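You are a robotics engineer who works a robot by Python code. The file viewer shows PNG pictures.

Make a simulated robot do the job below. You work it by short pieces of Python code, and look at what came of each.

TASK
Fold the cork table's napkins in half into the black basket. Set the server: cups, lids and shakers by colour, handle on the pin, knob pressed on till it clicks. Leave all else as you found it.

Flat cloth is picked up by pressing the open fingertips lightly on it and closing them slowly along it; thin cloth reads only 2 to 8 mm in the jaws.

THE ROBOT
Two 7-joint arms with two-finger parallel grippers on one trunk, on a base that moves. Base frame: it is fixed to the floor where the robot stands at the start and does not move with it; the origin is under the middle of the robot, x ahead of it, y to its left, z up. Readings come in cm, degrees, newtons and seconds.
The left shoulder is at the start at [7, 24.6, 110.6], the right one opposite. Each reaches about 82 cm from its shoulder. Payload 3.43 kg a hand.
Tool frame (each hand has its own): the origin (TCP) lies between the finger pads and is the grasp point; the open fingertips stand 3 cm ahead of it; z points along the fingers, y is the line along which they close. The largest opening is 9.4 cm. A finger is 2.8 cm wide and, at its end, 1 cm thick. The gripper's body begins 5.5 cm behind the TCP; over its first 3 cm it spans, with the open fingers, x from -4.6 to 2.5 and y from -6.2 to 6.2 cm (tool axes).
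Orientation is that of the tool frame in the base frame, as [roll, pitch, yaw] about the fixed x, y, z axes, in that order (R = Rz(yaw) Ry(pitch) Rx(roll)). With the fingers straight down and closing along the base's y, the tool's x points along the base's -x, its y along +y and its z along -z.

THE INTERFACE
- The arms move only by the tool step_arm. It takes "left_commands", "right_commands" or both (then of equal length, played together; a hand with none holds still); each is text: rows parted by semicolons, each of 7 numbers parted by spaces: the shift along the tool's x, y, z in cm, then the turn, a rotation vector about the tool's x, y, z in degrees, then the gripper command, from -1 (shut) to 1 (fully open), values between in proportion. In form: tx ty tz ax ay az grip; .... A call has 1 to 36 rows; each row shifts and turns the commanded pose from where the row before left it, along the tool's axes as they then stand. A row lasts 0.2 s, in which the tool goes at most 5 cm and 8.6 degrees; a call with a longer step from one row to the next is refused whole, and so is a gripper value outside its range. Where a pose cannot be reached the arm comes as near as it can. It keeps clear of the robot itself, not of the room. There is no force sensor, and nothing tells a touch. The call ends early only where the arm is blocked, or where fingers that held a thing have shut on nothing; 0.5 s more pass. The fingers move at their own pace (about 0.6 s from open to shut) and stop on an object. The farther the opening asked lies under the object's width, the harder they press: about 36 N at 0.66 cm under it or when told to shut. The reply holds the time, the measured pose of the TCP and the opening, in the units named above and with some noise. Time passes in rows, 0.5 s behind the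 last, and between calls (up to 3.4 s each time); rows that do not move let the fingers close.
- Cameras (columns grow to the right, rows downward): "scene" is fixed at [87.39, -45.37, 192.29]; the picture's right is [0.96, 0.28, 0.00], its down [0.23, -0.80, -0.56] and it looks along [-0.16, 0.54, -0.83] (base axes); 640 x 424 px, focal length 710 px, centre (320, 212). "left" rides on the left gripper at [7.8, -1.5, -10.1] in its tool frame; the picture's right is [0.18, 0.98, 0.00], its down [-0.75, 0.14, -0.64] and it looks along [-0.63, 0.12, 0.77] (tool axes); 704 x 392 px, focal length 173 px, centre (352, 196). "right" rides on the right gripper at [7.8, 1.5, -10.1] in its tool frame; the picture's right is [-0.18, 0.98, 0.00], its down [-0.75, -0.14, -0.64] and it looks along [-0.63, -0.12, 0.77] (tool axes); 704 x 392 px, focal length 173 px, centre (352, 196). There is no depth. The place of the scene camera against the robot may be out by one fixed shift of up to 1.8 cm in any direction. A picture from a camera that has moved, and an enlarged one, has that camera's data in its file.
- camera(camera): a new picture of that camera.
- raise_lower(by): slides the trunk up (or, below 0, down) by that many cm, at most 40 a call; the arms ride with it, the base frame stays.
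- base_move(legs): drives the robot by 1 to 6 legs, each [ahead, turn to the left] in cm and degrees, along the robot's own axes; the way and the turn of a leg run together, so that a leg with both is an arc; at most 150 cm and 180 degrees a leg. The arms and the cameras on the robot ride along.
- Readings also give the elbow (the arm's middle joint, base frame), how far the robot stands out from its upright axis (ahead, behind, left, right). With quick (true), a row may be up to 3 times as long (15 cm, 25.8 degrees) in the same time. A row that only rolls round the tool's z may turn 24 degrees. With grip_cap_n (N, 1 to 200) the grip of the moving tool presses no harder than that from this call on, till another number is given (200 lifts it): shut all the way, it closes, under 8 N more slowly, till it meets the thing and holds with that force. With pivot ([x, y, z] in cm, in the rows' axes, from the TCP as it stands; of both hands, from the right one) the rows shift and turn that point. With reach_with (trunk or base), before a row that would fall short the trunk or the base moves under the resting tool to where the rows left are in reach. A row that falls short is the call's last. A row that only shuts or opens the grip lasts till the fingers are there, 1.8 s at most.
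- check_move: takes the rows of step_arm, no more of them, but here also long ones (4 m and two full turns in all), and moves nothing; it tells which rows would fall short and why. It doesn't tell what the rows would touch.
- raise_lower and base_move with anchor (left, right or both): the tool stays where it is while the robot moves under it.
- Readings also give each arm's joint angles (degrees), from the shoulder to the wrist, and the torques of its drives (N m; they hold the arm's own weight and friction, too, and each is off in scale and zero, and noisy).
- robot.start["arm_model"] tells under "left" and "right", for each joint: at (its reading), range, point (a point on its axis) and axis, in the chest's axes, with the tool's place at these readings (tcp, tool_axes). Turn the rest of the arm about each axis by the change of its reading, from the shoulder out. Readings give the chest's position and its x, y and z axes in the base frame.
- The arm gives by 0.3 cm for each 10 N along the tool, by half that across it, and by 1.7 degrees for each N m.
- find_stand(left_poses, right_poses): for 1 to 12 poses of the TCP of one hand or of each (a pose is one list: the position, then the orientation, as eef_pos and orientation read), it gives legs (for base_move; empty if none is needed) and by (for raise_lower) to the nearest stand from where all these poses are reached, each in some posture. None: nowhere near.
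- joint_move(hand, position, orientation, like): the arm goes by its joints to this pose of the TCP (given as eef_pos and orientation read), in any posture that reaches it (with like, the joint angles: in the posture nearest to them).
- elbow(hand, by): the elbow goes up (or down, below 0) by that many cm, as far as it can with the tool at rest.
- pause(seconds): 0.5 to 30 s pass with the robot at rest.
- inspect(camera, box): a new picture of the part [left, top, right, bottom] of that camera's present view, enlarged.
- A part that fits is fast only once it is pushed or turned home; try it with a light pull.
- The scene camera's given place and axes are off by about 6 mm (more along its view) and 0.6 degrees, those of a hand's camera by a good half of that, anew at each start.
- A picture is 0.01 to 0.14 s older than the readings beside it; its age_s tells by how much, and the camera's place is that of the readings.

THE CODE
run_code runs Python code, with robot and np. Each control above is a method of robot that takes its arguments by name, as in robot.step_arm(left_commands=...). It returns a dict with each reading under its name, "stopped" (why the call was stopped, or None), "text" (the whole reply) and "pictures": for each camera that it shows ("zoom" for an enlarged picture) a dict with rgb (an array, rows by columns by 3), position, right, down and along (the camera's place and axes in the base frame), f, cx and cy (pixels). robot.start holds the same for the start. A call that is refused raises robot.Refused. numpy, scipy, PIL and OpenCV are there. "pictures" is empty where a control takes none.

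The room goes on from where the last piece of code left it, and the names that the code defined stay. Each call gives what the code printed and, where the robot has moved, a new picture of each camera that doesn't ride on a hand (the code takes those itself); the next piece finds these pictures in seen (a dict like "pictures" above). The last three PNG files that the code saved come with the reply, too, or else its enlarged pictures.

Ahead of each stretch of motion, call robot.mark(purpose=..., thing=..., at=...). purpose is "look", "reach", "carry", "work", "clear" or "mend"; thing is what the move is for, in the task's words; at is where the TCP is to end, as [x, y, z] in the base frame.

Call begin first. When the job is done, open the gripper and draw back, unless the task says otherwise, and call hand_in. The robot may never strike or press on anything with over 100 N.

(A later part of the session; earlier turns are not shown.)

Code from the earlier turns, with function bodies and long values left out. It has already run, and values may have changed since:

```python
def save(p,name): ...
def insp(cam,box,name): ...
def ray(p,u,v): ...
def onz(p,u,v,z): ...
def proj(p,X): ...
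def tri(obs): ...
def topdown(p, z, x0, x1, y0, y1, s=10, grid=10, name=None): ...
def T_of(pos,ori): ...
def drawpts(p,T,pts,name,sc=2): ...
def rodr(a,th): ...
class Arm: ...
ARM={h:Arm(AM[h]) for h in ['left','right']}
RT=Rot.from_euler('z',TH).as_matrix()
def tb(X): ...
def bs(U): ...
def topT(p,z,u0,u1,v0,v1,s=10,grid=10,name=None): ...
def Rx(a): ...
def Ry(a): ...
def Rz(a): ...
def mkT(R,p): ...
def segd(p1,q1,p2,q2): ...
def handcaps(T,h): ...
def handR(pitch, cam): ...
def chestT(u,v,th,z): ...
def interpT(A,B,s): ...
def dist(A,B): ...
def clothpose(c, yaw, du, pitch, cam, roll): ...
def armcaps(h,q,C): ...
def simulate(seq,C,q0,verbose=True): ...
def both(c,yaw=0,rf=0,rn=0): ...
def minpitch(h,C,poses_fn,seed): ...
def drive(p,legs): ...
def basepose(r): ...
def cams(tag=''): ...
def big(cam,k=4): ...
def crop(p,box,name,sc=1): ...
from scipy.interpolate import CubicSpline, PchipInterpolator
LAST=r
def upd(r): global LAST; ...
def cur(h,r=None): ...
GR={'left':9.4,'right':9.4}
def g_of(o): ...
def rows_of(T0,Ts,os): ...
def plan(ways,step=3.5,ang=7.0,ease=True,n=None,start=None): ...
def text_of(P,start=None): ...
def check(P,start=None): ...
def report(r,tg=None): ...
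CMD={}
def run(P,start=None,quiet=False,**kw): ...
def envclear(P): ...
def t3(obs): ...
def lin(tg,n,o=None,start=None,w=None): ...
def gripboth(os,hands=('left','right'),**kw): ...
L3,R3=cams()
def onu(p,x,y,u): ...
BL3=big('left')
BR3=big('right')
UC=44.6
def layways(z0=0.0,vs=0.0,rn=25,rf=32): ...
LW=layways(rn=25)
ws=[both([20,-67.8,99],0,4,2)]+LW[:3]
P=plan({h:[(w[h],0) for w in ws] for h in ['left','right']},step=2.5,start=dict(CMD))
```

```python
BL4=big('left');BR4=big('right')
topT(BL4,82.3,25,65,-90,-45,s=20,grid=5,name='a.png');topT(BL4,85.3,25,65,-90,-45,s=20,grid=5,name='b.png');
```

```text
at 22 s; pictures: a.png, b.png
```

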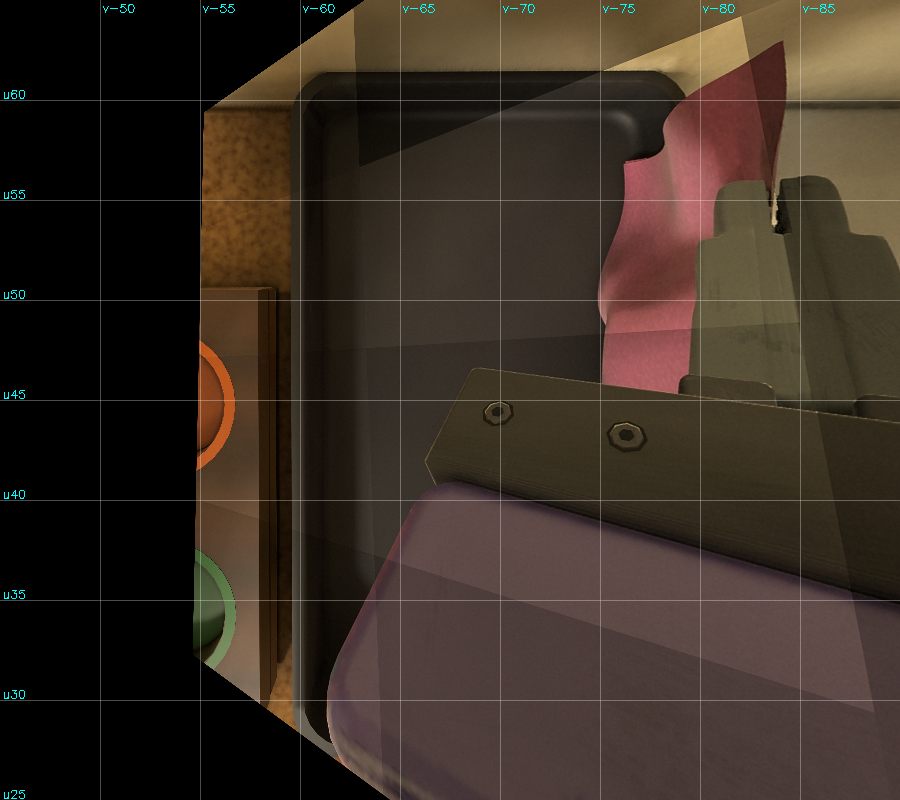

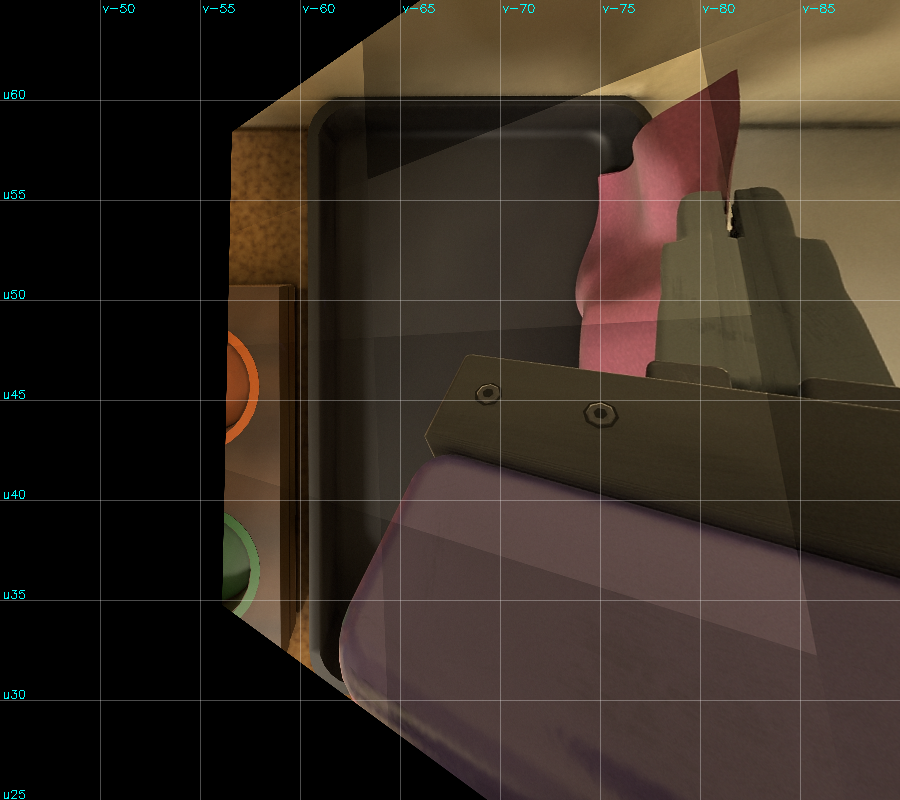

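```python
ws=[both([UC,-71.3,92.0],0,32,21),both([UC,-67.0,88.6],0,32,25),both([UC,-64.6,83.9],0,32,25)]
P=plan({h:[(w[h],0) for w in ws] for h in ['left','right']},step=1.8,start=dict(CMD))
print(robot.check_move(**text_of(P,dict(CMD)))['text'])
r=run(P,start=dict(CMD))
L5,R5=cams()
```

```text
every row is in reach
t 24.3 stopped: None chest z 110.56 base [-27.84 -52.63 -27.3 ]
left tcp(table) [ 51.17 -62.92  86.71] open 0.18 q [106.6, 28.0, 36.2, 64.3, -67.9, -17.1, -102.6] tq [20.52, -2.39, 5.27, -5.11, -0.16, 0.64, 0.1] err [ 0.04 -0.05  0.04] 0.22deg
right tcp(table) [ 32.95 -63.38  86.76] open 0.2 q [92.2, -23.6, 64.4, 50.4, -97.1, -75.5, 74.5] tq [18.45, 0.35, 4.74, -1.47, -0.93, -0.25, -0.19] err [ 0.   -0.15 -0.06] 0.35deg
at 24 s; pictures: scene, left.png, right.png
```

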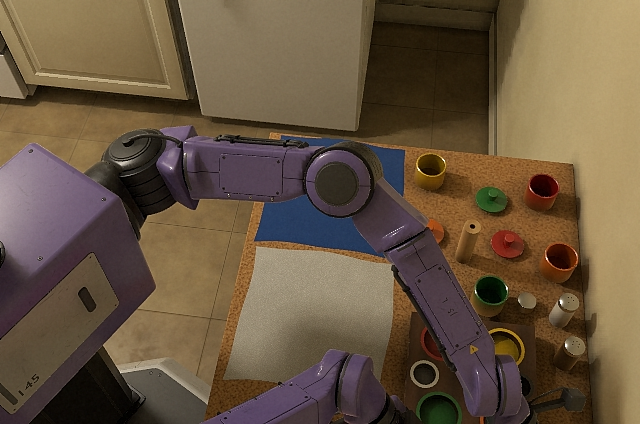

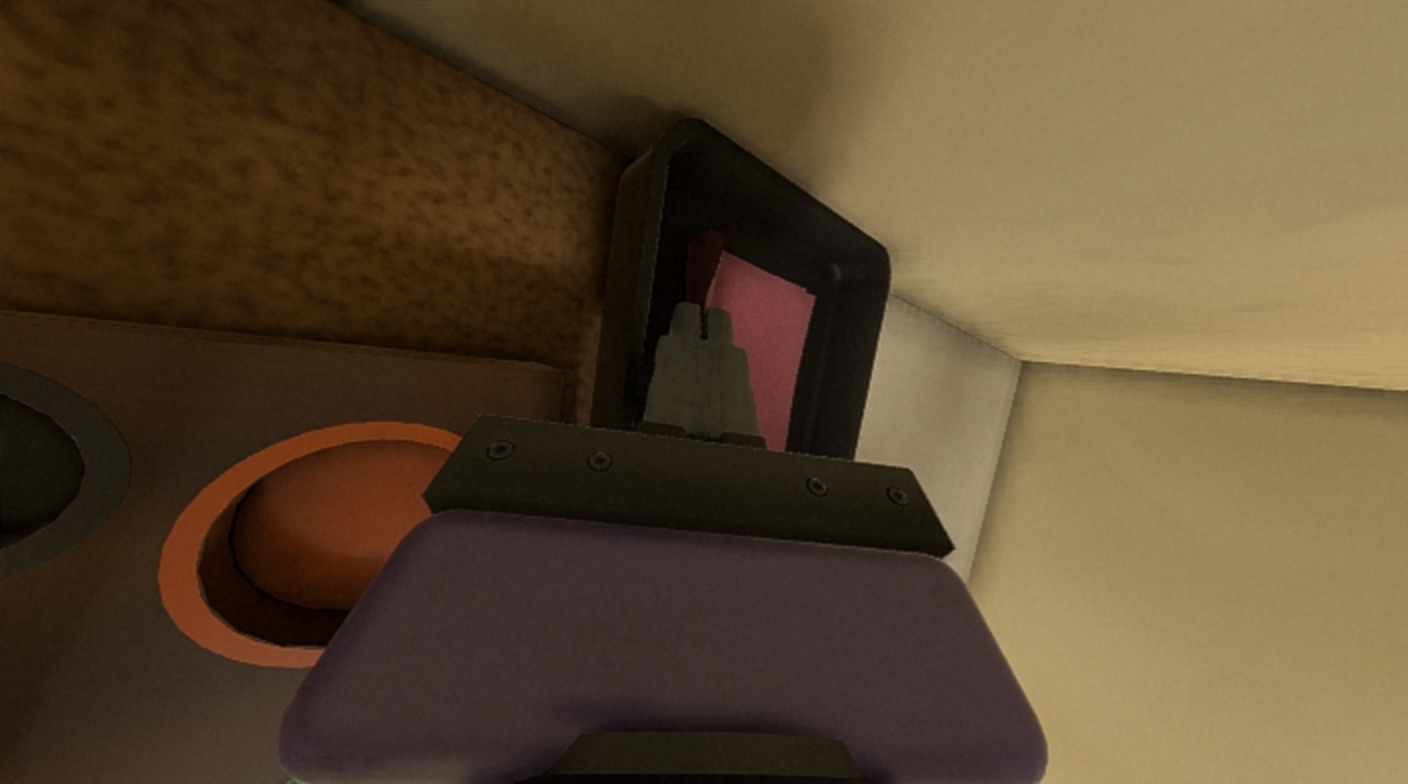

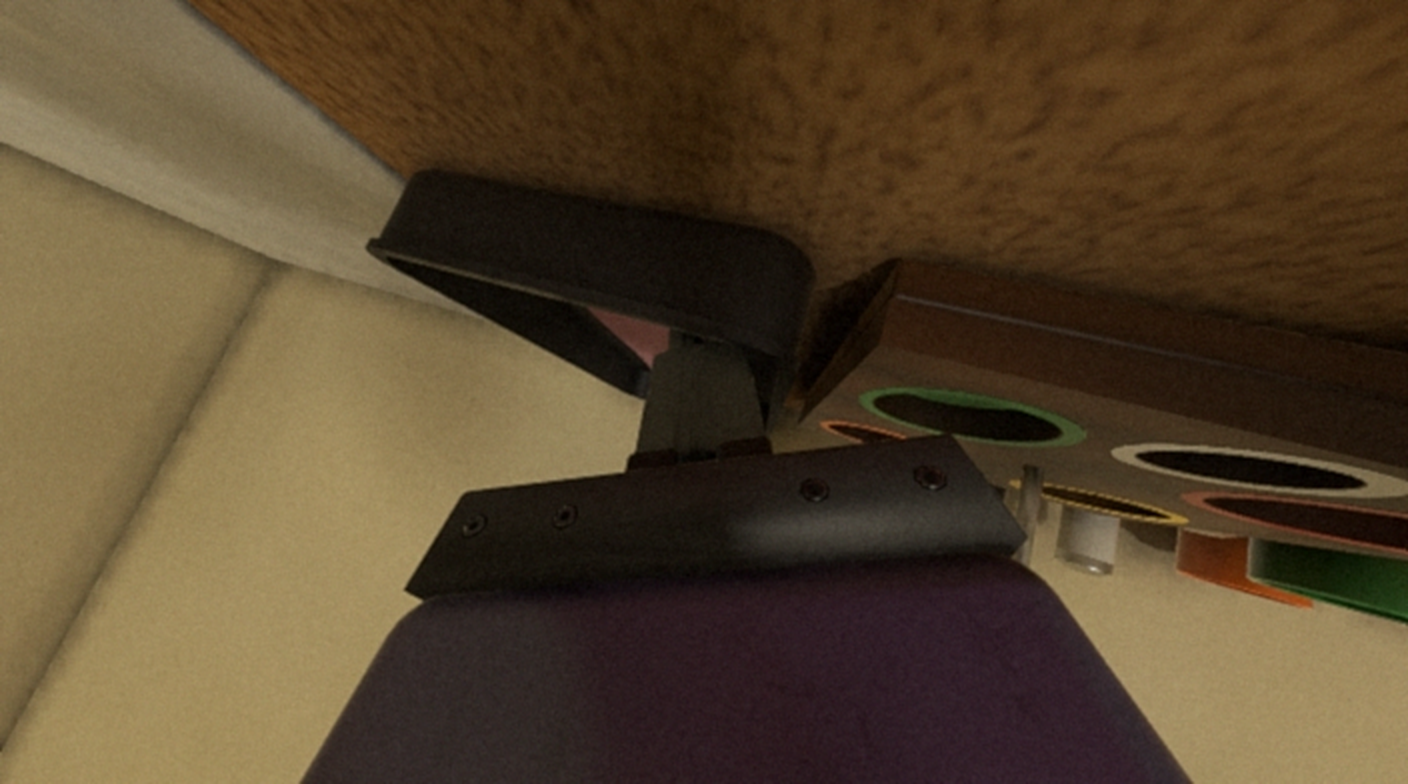

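```python
CW=[14.45,-39.9]
rel=[both([UC,-64.6,83.9],0,32,25),both([UC-1.2,-63.6,86.4],0,31,23),both([UC-5,-64.5,95],0,10,5)]
nxt=[both([24,-58,98],35),both([*CW,92],85),both([*CW,84.5],90),both([*CW,82],90),both([*CW,98],90),both([17,-55,99],45),both([22,-68,99],5,4,2)]+LW
PP={h:[(s[h],1.5) for s in rel+nxt] for h in ['left','right']}
check(PP,dict(CMD))
C=chestT(*basepose(LAST),110.6)
simulate([(str(i),s) for i,s in enumerate(rel+nxt)][2:11],C,{h:LAST[h+'_joint angles'] for h in ARM});
robot.mark(purpose='clear',thing='pink napkin',at=list(map(float,rel[-1]['left'][:3,3])))
P=plan({h:[(rel[1][h],1.6),(rel[2][h],4)] for h in ['left','right']},step=2.2,start=dict(CMD))
for h in P:
    P[h]=[(CMD[h],1.6)]+[(T,max(o,1.6)) for T,o in P[h]]
r=run(P,start=dict(CMD))
L6,R6=cams()
```

```text
16 rows
every row is in reach
2 clear 6.0
    left [127.  19.  31.  74. -59. -48. -93.] err 0.01 reach 53.4 elbow [ 14.53 -37.64 125.26]
    right [106.  -2.  78.  81. -88. -74.  83.] err 0.01 reach 51.4 elbow [ -6.39 -87.27 117.79]
3 clear 5.5
    left [156.   7.  20. 109. -41. -69. -47.] err 0.00 reach 41.2 elbow [  3.72 -38.19 135.73]
    right [103.  27.  87. 115. -80. -64.  49.] err 0.00 reach 38.7 elbow [-14.13 -99.07 116.73]
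4 clear 4.6
    left [ 167.   65.   10.  141.  -39. -128.   32.] err 0.24 reach 26.8 elbow [  6.66 -13.5  122.44]
    right [ 85.   5.  94.  92. -58. -70. -10.] err 0.00 reach 47.6 elbow [ -6.91 -90.56 108.37]
5 clear 5.9
    left [ 147.   67.   15.  139.  -54. -119.   37.] err 0.00 reach 27.7 elbow [  9.72 -14.66 119.15]
    right [ 77.   2.  91.  85. -60. -69. -23.] err 0.00 reach 50.2 elbow [ -6.98 -89.07 103.9 ]
6 clear 6.0
    left [ 139.   66.   17.  138.  -59. -115.   37.] err 0.00 reach 28.4 elbow [ 10.75 -15.37 118.16]
    right [ 74.   2.  90.  83. -62. -67. -25.] err 0.00 reach 50.6 elbow [ -7.23 -88.78 102.6 ]
7 clear 5.5
    left [ 167.   72.   24.  139.   -5. -161.   61.] err 0.43 reach 27.8 elbow [  6.49 -12.03 119.75]
    right [ 90.   2.  99.  86. -47. -80. -13.] err 0.00 reach 49.8 elbow [ -6.2  -89.22 111.04]
8 clear 4.6
    left [ 114.   51.   78.  123.  -31. -152.   22.] err 0.00 reach 35.0 elbow [ 15.98 -24.38 118.54]
    right [105.  32.  89. 124. -74. -62.  42.] err 0.00 reach 34.6 elbow [ -16.27 -100.6   117.37]
9 clear 5.2
    left [  73.   27.  121.  102.  -77. -149.  -33.] err 0.00 reach 44.1 elbow [ 17.99 -36.33 104.39]
    right [119.  28.  79. 127. -84. -76.  95.] err 0.00 reach 33.3 elbow [-16.93 -98.52 123.19]
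10 clear 4.9
    left [  75.   14.  135.   54. -118.  -87.  -94.] err 0.01 reach 58.2 elbow [ 16.95 -42.43 105.1 ]
    right [109.   7.  76.  79. -85. -75.  69.] err 0.00 reach 51.9 elbow [ -8.56 -91.01 119.36]
t 26.9 stopped: None chest z 110.57 base [-27.85 -52.63 -27.3 ]
left tcp(table) [ 46.16 -63.88  98.2 ] open 3.87 q [127.1, 18.6, 30.0, 73.8, -57.8, -47.3, -93.8] tq [19.25, -1.93, 4.86, -6.6, -0.24, 0.11, -0.02] err [ 0.04  0.05 -0.02] 0.18deg
right tcp(table) [ 28.01 -64.32  98.14] open 3.89 q [105.1, -1.4, 78.3, 80.4, -87.6, -74.7, 81.9] tq [19.81, 1.58, 7.08, -1.42, -0.54, -0.07, -0.22] err [ 0.06 -0.1  -0.07] 0.38deg
at 27 s; pictures: scene, left.png, right.png
```

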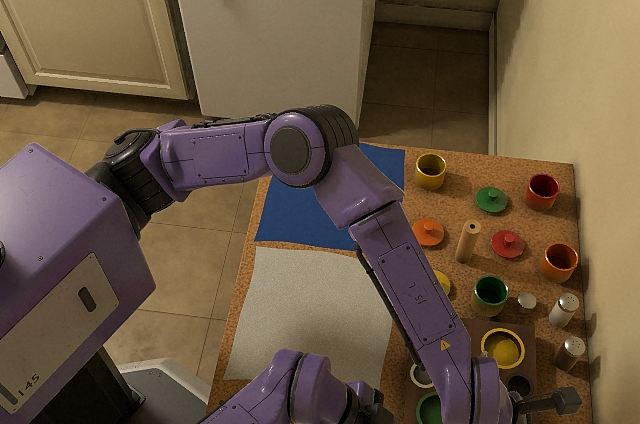

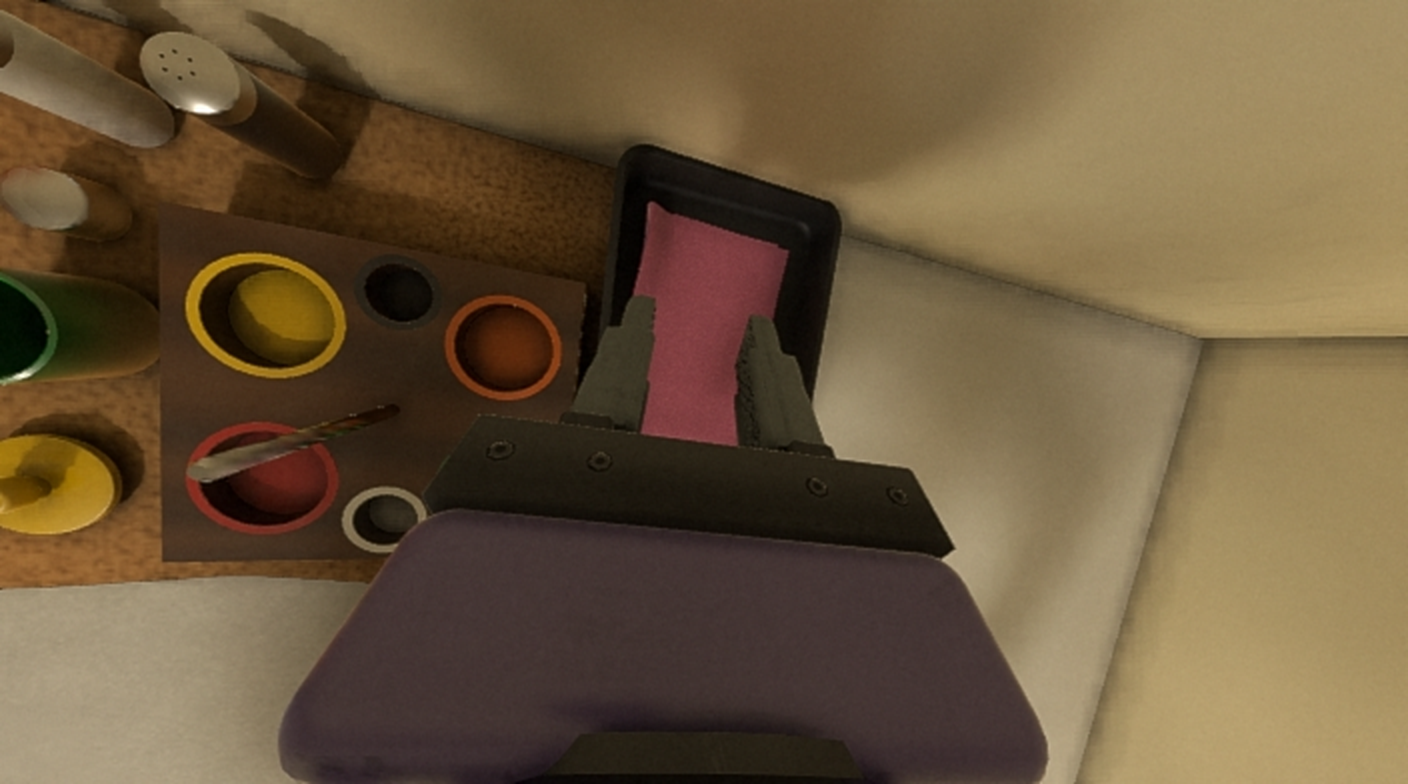

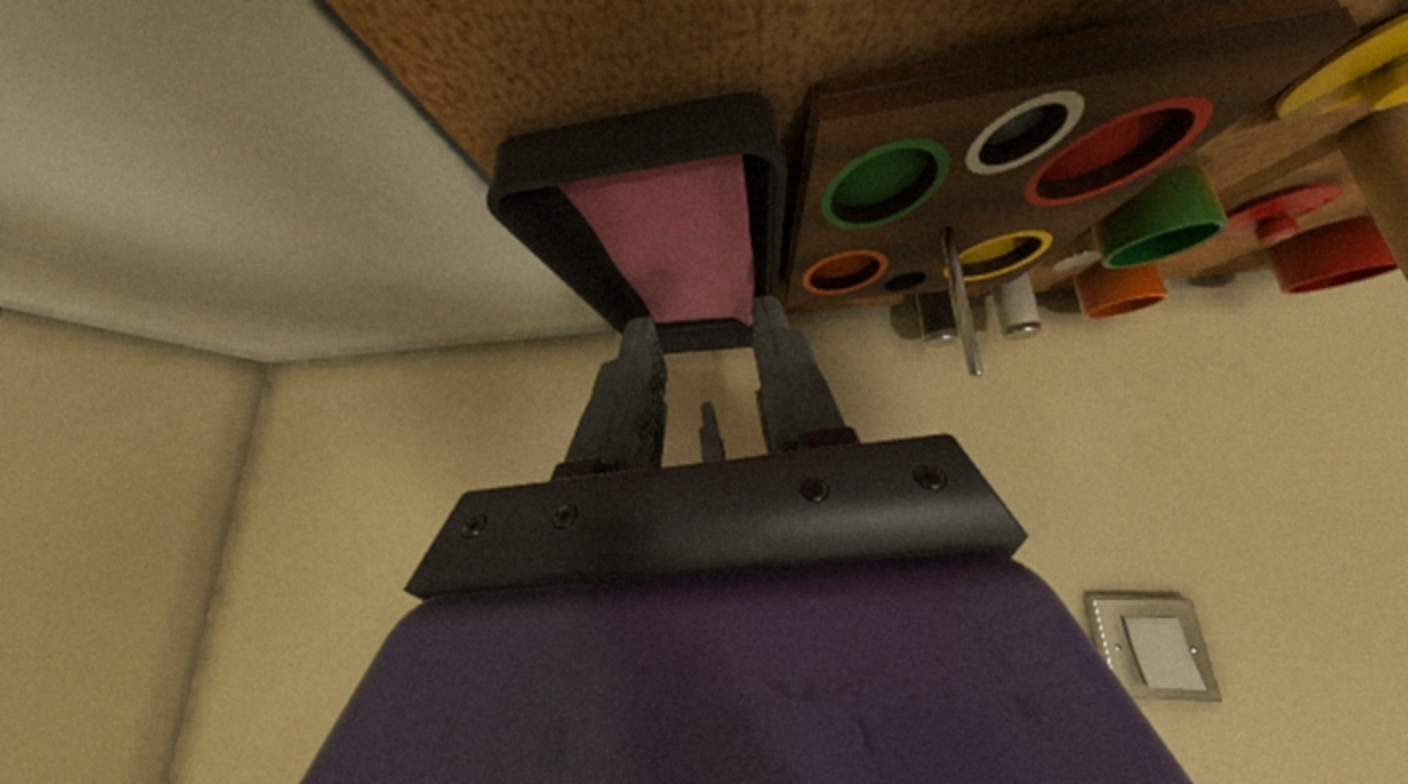

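```python
BL6=big('left');BR6=big('right')
topT(BL6,82.4,25,65,-85,-25,s=20,grid=5,name='a.png');
qn={h:LAST[h+'_joint angles'] for h in ARM}
bp=basepose(LAST)
def rotT(T,dth,bp=bp):
    A=chestT(bp[0],bp[1],bp[2],0);B=chestT(bp[0],bp[1],bp[2]+dth,0)
    return B@np.linalg.inv(A)@T
def rotW(w,dth): return {h:rotT(w[h],dth) for h in w}
def simq(seq,C,q):
    return simulate([(str(i),s) for i,s in enumerate(seq)],C,q)
print('--- a')
simq([both([24,-58,98],35),both([*CW,88],85),both([*CW,82],90),both([*CW,92.5],90),both([15.5,-46,96.5],68),both([19,-58,98.5],35),both([26,-69,99],5,6,2),LW[0],LW[2],LW[-1]],chestT(*bp,110.6),qn);
```

```text
--- a
0 clear 5.5
    left [156.   6.  19. 109. -39. -68. -48.] err 0.00 reach 41.2 elbow [  3.28 -38.67 135.88]
    right [103.  27.  88. 115. -80. -64.  49.] err 0.00 reach 38.7 elbow [-14.1  -99.09 116.53]
1 clear 4.6
    left [162.   2.  -5. 141. -36. -52. -15.] err 0.06 reach 26.8 elbow [  0.62 -38.35 137.2 ]
    right [ 81.   5.  91.  92. -62. -67. -13.] err 0.00 reach 47.8 elbow [ -7.14 -90.46 106.23]
2 clear 6.0
    left [147.  -1.  -5. 138. -40. -42.  -7.] err 0.00 reach 28.4 elbow [  5.63 -42.49 133.38]
    right [ 74.   2.  90.  83. -62. -67. -25.] err 0.00 reach 50.6 elbow [ -7.23 -88.78 102.62]
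3 clear 5.7
    left [167. -20. -10. 140.  -2. -51. -45.] err 0.55 reach 27.3 elbow [ -6.66 -46.43 136.63]
    right [ 85.   2.  96.  87. -53. -75. -17.] err 0.00 reach 49.5 elbow [ -6.41 -89.44 108.13]
4 clear 4.9
    left [167. -20.  -2. 129.  -4. -59. -52.] err 3.13 reach 32.6 elbow [ -6.84 -46.8  136.48]
    right [ 94.  18.  93. 109. -64. -64.  12.] err 0.00 reach 41.1 elbow [-10.67 -96.3  112.94]
5 clear 5.1
    left [164.  -0.  20. 117. -33. -64. -49.] err 0.01 reach 37.7 elbow [ -1.51 -39.74 137.72]
    right [108.  32.  86. 126. -80. -63.  56.] err 0.00 reach 34.0 elbow [ -16.67 -100.57  118.34]
6 clear 5.6
    left [146.   4.  28.  94. -49. -53. -72.] err 0.00 reach 46.9 elbow [  6.2  -41.84 133.21]
    right [116.  26.  79. 119. -85. -75.  88.] err 0.00 reach 37.0 elbow [-15.61 -98.15 121.97]
7 clear 6.1
    left [118.  11.  38.  54. -49. -43. -99.] err 0.01 reach 58.2 elbow [ 15.   -42.62 121.97]
    right [109.   7.  77.  79. -85. -75.  69.] err 0.00 reach 51.9 elbow [ -8.55 -91.04 119.24]
8 clear 6.4
    left [ 106.   11.   42.   44.  -49.  -34. -106.] err 0.01 reach 60.0 elbow [ 16.49 -43.52 116.49]
    right [103.   0.  72.  70. -92. -72.  67.] err 0.00 reach 54.7 elbow [ -6.43 -88.36 116.18]
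9 clear 6.1
    left [ 109.   25.   30.   64.  -61.  -14. -106.] err 0.00 reach 56.0 elbow [ 17.99 -36.45 116.75]
    right [  83.  -20.   78.   52. -111.  -83.   73.] err 0.01 reach 58.8 elbow [ -4.07 -78.39 106.94]
at 27 s; pictures: a.png
```

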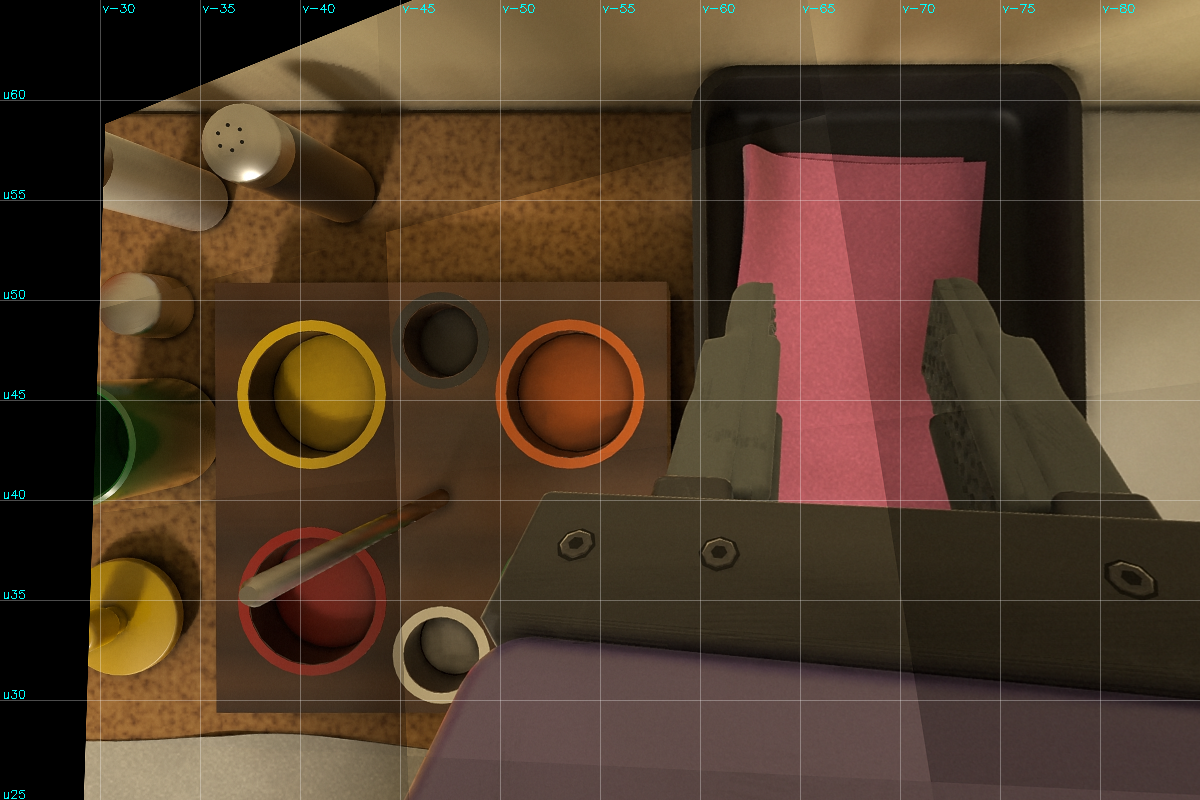

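```python
for dth in [16,24]:
    print('=== dth',dth)
    q=simq([rotW(both([*CW,92],90),-dth)],chestT(*bp,110.6),qn)
    q=simq([both([*CW,82],90),both([*CW,97],90)],chestT(bp[0],bp[1],bp[2]+dth,110.6),q)
    q=simq([both([26,-68,99],15,6,2),LW[0],LW[-1]],chestT(*bp,110.6),q)
```

```text
=== dth 16
0 clear 3.4
    left [161.  -2.  14. 126. -21. -68. -17.] err 0.00 reach 33.7 elbow [ -0.21 -41.17 136.91]
    right [ 87.  25.  93. 105. -58. -67.  -8.] err 0.00 reach 42.9 elbow [-13.1  -98.95 109.12]
0 clear 6.0
    left [143.  -9.  11. 123. -32. -52. -11.] err 0.00 reach 35.1 elbow [  1.92 -38.51 131.69]
    right [ 76.  25.  88. 102. -69. -59. -15.] err 0.00 reach 44.2 elbow [ -1.44 -92.59 104.01]
1 clear 6.0
    left [167.   4.  16. 125. -18. -80. -16.] err 0.00 reach 34.2 elbow [ -6.82 -30.41 138.16]
    right [ 92.  25.  96. 104. -52. -72.  -6.] err 0.00 reach 43.2 elbow [ -0.8  -92.96 111.65]
0 clear 4.3
    left [144.   9.  33.  95. -52. -66. -57.] err 0.00 reach 46.6 elbow [  8.08 -39.95 132.31]
    right [112.  31.  81. 119. -84. -69.  71.] err 0.00 reach 37.1 elbow [ -16.93 -100.08  120.12]
1 clear 6.1
    left [115.  15.  47.  54. -57. -47. -95.] err 0.01 reach 58.2 elbow [ 15.84 -41.59 120.75]
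    right [109.   7.  76.  79. -85. -75.  69.] err 0.00 reach 51.9 elbow [ -8.57 -90.99 119.39]
2 clear 6.1
    left [105.  29.  39.  64. -73. -19. -99.] err 0.00 reach 56.0 elbow [ 18.35 -34.85 115.33]
    right [  83.  -20.   78.   52. -111.  -83.   73.] err 0.01 reach 58.8 elbow [ -4.07 -78.4  106.94]
=== dth 24
0 clear 4.0
    left [156.  -6.  21. 118. -19. -71. -19.] err 0.01 reach 37.3 elbow [  0.19 -44.15 135.74]
    right [ 89.  37.  90. 113. -61. -63.  -5.] err 0.00 reach 39.4 elbow [ -17.91 -102.63  110.17]
0 clear 6.0
    left [141. -13.  17. 115. -28. -57. -14.] err 0.00 reach 38.5 elbow [ -0.08 -37.12 130.5 ]
    right [ 78.  36.  85. 110. -73. -54. -11.] err 0.00 reach 40.8 elbow [  1.36 -93.74 105.36]
1 clear 6.0
    left [163.  -4.  22. 117. -14. -79. -21.] err 0.00 reach 37.7 elbow [ -8.53 -31.97 137.35]
    right [ 94.  37.  93. 113. -53. -68.  -2.] err 0.00 reach 39.7 elbow [  1.58 -94.15 112.54]
0 clear 4.8
    left [145.   6.  30.  95. -49. -62. -59.] err 0.00 reach 46.6 elbow [  6.88 -40.95 132.99]
    right [113.  31.  80. 119. -84. -68.  71.] err 0.00 reach 37.1 elbow [-17.01 -99.98 120.48]
1 clear 6.1
    left [116.  13.  43.  54. -54. -46. -97.] err 0.01 reach 58.2 elbow [ 15.51 -41.98 121.26]
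    right [110.   7.  75.  79. -84. -74.  69.] err 0.00 reach 51.9 elbow [ -8.61 -90.88 119.66]
2 clear 6.1
    left [ 107.   27.   36.   64.  -69.  -17. -101.] err 0.00 reach 56.0 elbow [ 18.23 -35.45 115.91]
    right [  83.  -20.   78.   52. -111.  -83.   73.] err 0.01 reach 58.8 elbow [ -4.07 -78.4  106.95]
at 27 s; pictures: none, as the robot has not moved
```

```python
def pairT(x): return both(x[:3],x[3],x[4],x[5])
def plan2(xs,step=3.0,ang=7.0,ease=True,start=None):
    """xs: list of [u,v,z,yaw,rf,rn,opening]; the first is where we are"""
    xs=np.array(xs,float);Ws=[pairT(x) for x in xs]
    seg=[max(max(dist(Ws[i][h],Ws[i+1][h])[0]/step,dist(Ws[i][h],Ws[i+1][h])[1]/ang,0.3) for h in ARM) for i in range(len(xs)-1)]
    t=np.r_[0,np.cumsum(seg)];F=PchipInterpolator(t,xs)
    g=np.linspace(0,t[-1],200);Ps=[pairT(F(x)) for x in g]
    ds=[max(max(dist(Ps[i][h],Ps[i+1][h])[0]/step,dist(Ps[i][h],Ps[i+1][h])[1]/ang,1e-4) for h in ARM) for i in range(199)]
    L=np.r_[0,np.cumsum(ds)];N=int(np.ceil(L[-1]))+2
    w=np.ones(N)
    if N>=4: w[0]=0.4;w[1]=0.8;w[-1]=0.35;w[-2]=0.75
    s=np.cumsum(w)/w.sum();xx=np.interp(s*L[-1],L,g)
    P={}
    for h in ARM:
        # blend out any small offset between the believed start and the first waypoint
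        D=np.linalg.inv(Ws[0][h])@(start or {}).get(h,cur(h))
        P[h]=[(pairT(F(x))[h]@interpT(D,np.eye(4),min(1,k*1.5)),float(F(x)[6])) for x,k in zip(xx,s)]
    return P
def rotX(x,dth,bp):
    d=Rz(dth)@np.array([x[0]-bp[0],x[1]-bp[1],0]);y=list(x);y[0]=bp[0]+d[0];y[1]=bp[1]+d[1];y[3]=x[3]+dth;return y
CW=[14.45,-39.6];YW=88.5
bp=basepose(LAST)
x_now=[UC-5,-64.5,95,0,10,5,4]
x1=rotX([*CW,91,YW,0,0,5.5],-22,bp);print(x1)
P=plan2([x_now,[25,-63,96,25,3,2,5.5],x1],step=4,ang=7.5,start=dict(CMD))
print(envclear(P));print(robot.check_move(**text_of(P,dict(CMD)))['text'])
robot.mark(purpose='reach',thing='white napkin',at=list(map(float,both([*CW,82],YW)['left'][:3,3])))
r=run(P,start=dict(CMD))
assert not r['stopped']
L7=robot.camera(camera='left')['pictures']['left']
r=upd(robot.base_move(legs=[[0,22]]));report(r)
L8,R8=cams()
```

```text
[np.float64(16.249993323943904), np.float64(-56.393131320510705), 91, 66.5, 0, 0, 5.5]
{'left pin': 11.1, 'left handle': 32.0, 'left z': 96.4, 'right pin': 21.9, 'right handle': 37.0, 'right z': 95.6, 'hands': 6.0}
every row is in reach
t 29.9 stopped: None chest z 110.6 base [-27.85 -52.63 -27.3 ]
left tcp(table) [ 18.94 -50.36  94.23] open 5.56 q [155.9, -5.6, 18.1, 120.4, -22.0, -67.6, -19.4] tq [11.94, 2.66, 0.31, -4.48, -0.29, -0.43, -0.03] err [ 0.09  0.06 -0.04] 0.21deg
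right tcp(table) [ 11.58 -67.22  94.17] open 5.6 q [89.1, 34.5, 88.5, 111.7, -61.8, -61.1, -4.8] tq [17.52, -0.61, 7.59, 0.45, 0.32, 0.34, -0.2] err [-0.02 -0.15 -0.06] 0.38deg
t 31.6 stopped: None chest z 110.6 base [-28.2 -52.2  -6.2]
left tcp(table) [ 15.01 -33.63  94.32] open 5.56 q [156.1, -5.5, 18.2, 120.5, -22.1, -67.5, -19.5] tq [11.15, 1.73, 0.43, -5.34, -0.2, -0.55, 0.06]
right tcp(table) [ 14.27 -51.99  94.18] open 5.6 q [89.2, 34.4, 88.4, 111.7, -61.8, -61.0, -4.8] tq [16.88, -0.76, 7.43, 0.85, 0.29, 0.38, -0.21]
at 32 s; pictures: scene, left.png, right.png
```

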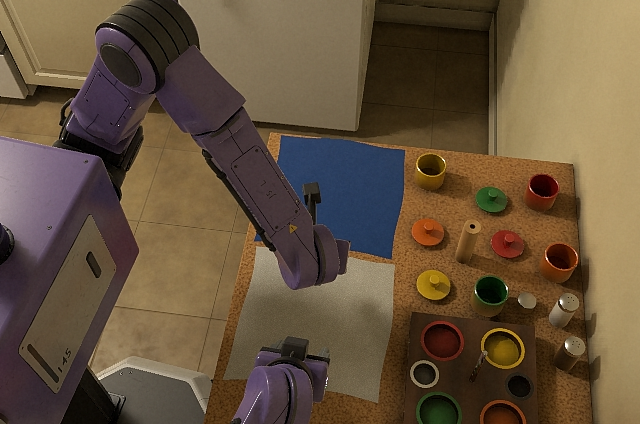

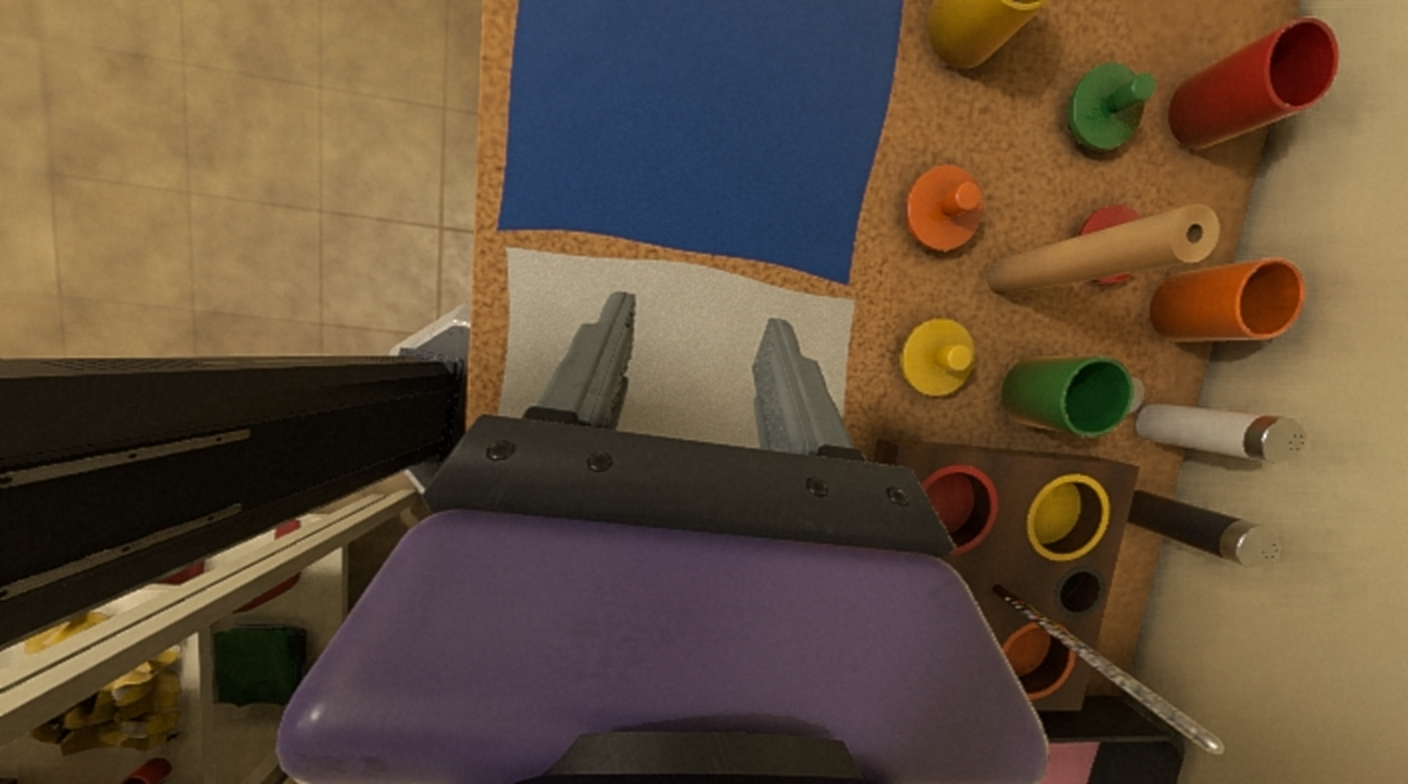

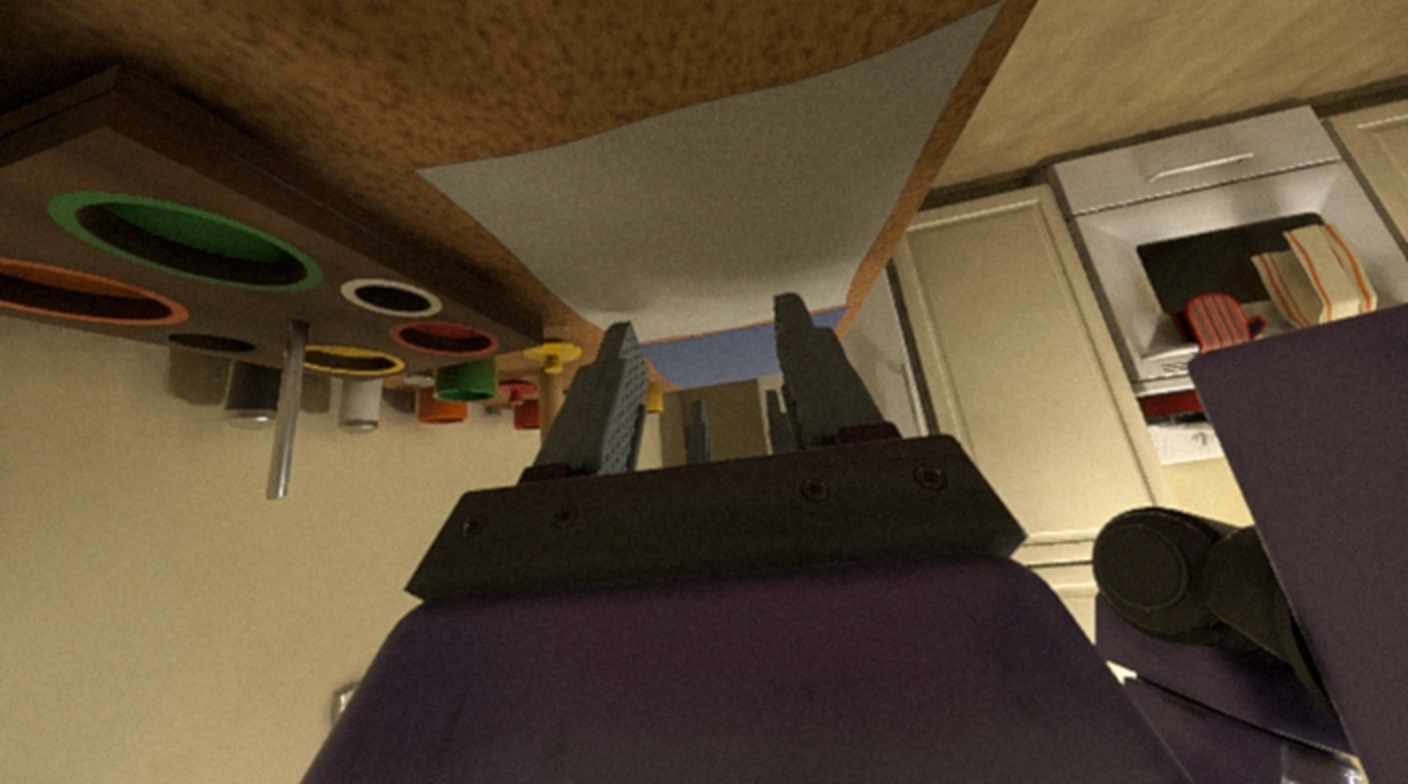

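```python
BL8=big('left');BR8=big('right')
topT(BL8,82.0,-5,62,-60,0,s=16,grid=5,name='a.png');topT(BR8,82.0,-5,45,-62,-15,s=20,grid=5,name='b.png');
for n,(x,y) in dict(wnl=(507,248),wfl=(855,300),bnr=(498,230),bfr=(850,284)).items(): print(n,tb(onz(L8,x/2,y/2,82.0)))
for n,(x,y) in dict(wfr=(417,170),wnr=(1000,2)).items(): print(n,tb(onz(R8,x/2,y/2,82.0)))
```

```text
wnl [  2.2  -27.07  82.  ]
wfl [ 26.66 -27.4   82.  ]
bnr [  1.59 -26.01  82.  ]
bfr [ 26.1  -26.31  82.  ]
wfr [ 26.49 -52.89  82.  ]
wnr [  1.52 -52.58  82.  ]
at 32 s; pictures: a.png, b.png
```

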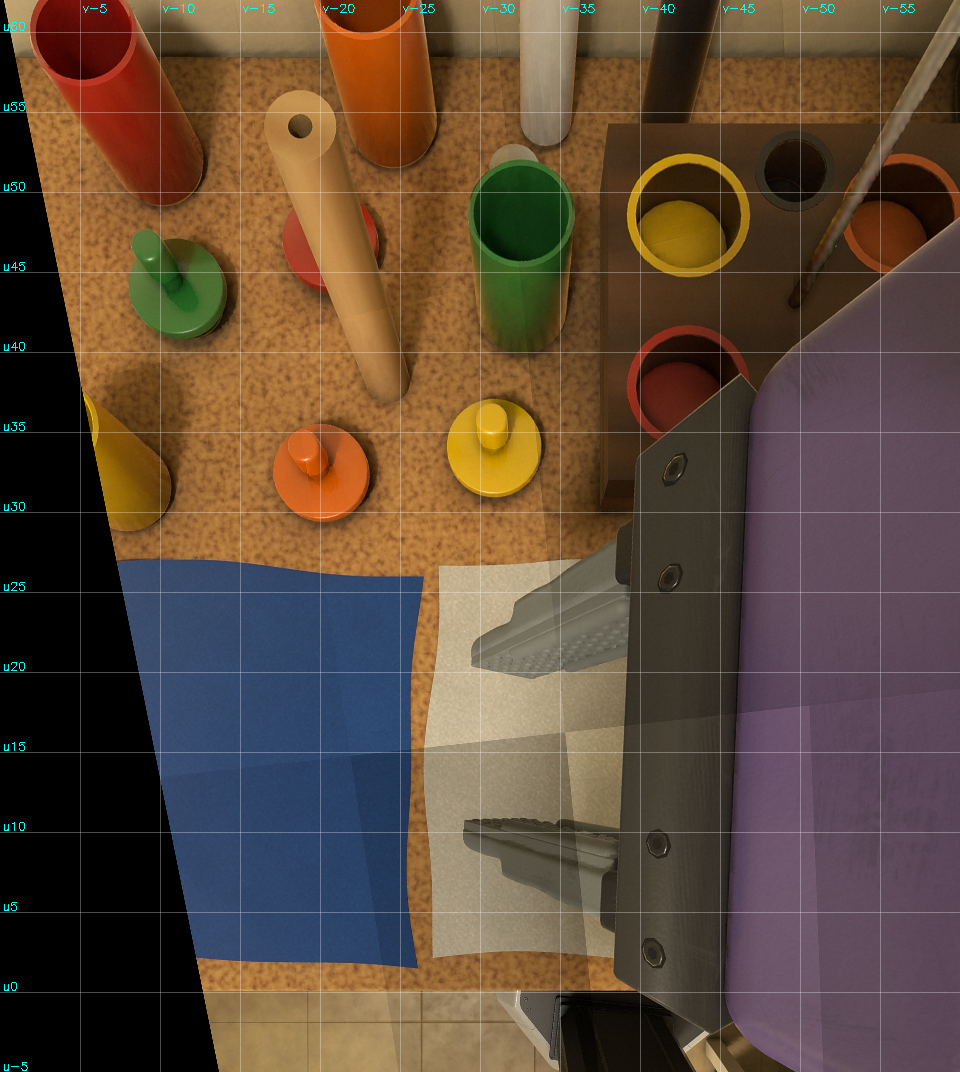

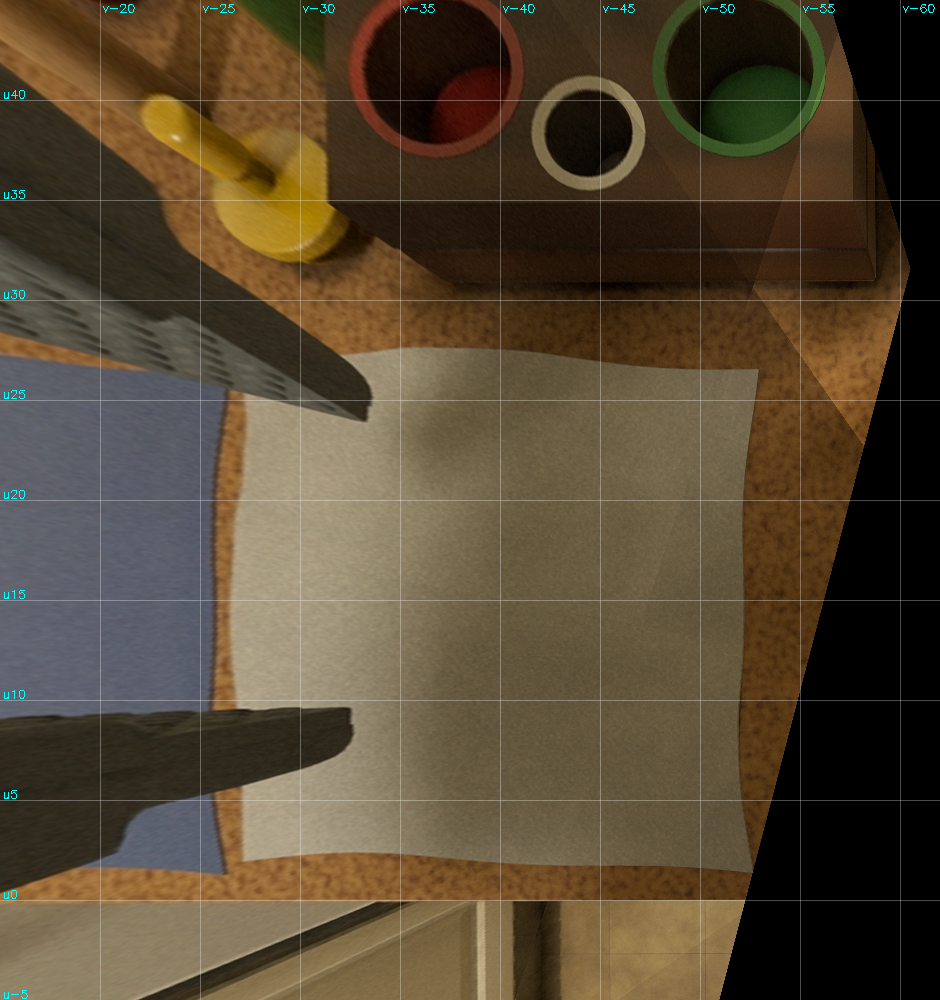

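```python
CW=[14.42,-39.4];YW=88.3
def resync():
    for h in ARM: CMD[h]=cur(h)
resync()
def pinch(C,Y,name):
    tg=both([*C,81.85],Y)
    mid=both([*C,84.5],Y)
    robot.mark(purpose='reach',thing=name,at=list(map(float,tg['left'][:3,3])))
    P1=lin(mid,4,o=5.5,start=dict(CMD),w=[0.5,1,1,0.8]);GR.update(left=5.5,right=5.5)
    P2=lin(tg,4,o=5.5,start=mid,w=[1.3,0.9,0.5,0.25])
    r=run({h:P1[h]+P2[h] for h in P1},start=dict(CMD))
    e=[(cur(h)[2,3]-tg[h][2,3]) for h in ARM];print('give',e)
    return e
e=pinch(CW,YW,'white napkin')
if min(e)>0.12 and max(e)<0.6:
    robot.mark(purpose='work',thing='white napkin',at=list(map(float,CMD['left'][:3,3])))
    r=gripboth([4.9,4.3,3.7,3.1,2.5,1.9,1.3,0.7,0,0])
L9,R9=cams()
```

```text
t 33.9 stopped: None chest z 110.67 base [-28.21 -52.2   -6.2 ]
left tcp(table) [ 14.6  -32.84  85.34] open 5.24 q [141.9, -12.3, 13.7, 118.7, -30.4, -53.4, -14.5] tq [10.54, 1.98, 0.28, -2.68, 0.25, 0.21, 0.03] err [-0.01  0.04  0.22] 0.26deg
right tcp(table) [ 14.05 -51.01  85.32] open 5.4 q [80.9, 31.4, 82.5, 108.0, -73.4, -52.3, -9.5] tq [15.44, -2.01, 5.75, 1.52, 0.31, -0.1, -0.14] err [-0.03  0.03  0.24] 0.30deg
give [np.float64(0.22001721747584213), np.float64(0.24404167372391328)]
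t 42.3 stopped: None chest z 110.65 base [-28.21 -52.2   -6.2 ]
left tcp(table) [ 14.56 -32.92  85.35] open 0.59 q [141.9, -12.3, 13.8, 118.6, -30.2, -53.6, -14.5] tq [10.31, 2.15, 0.22, -2.68, 0.13, 0.2, -0.02] err [-0.06 -0.04  0.23] 0.22deg
right tcp(table) [ 14.   -51.01  85.3 ] open 0.22 q [79.9, 31.6, 83.5, 108.0, -73.5, -53.1, -9.8] tq [15.05, -1.31, 5.56, 1.29, 0.04, -0.07, -0.13] err [-0.08  0.03  0.22] 0.33deg
at 42 s; pictures: scene, left.png, right.png
```

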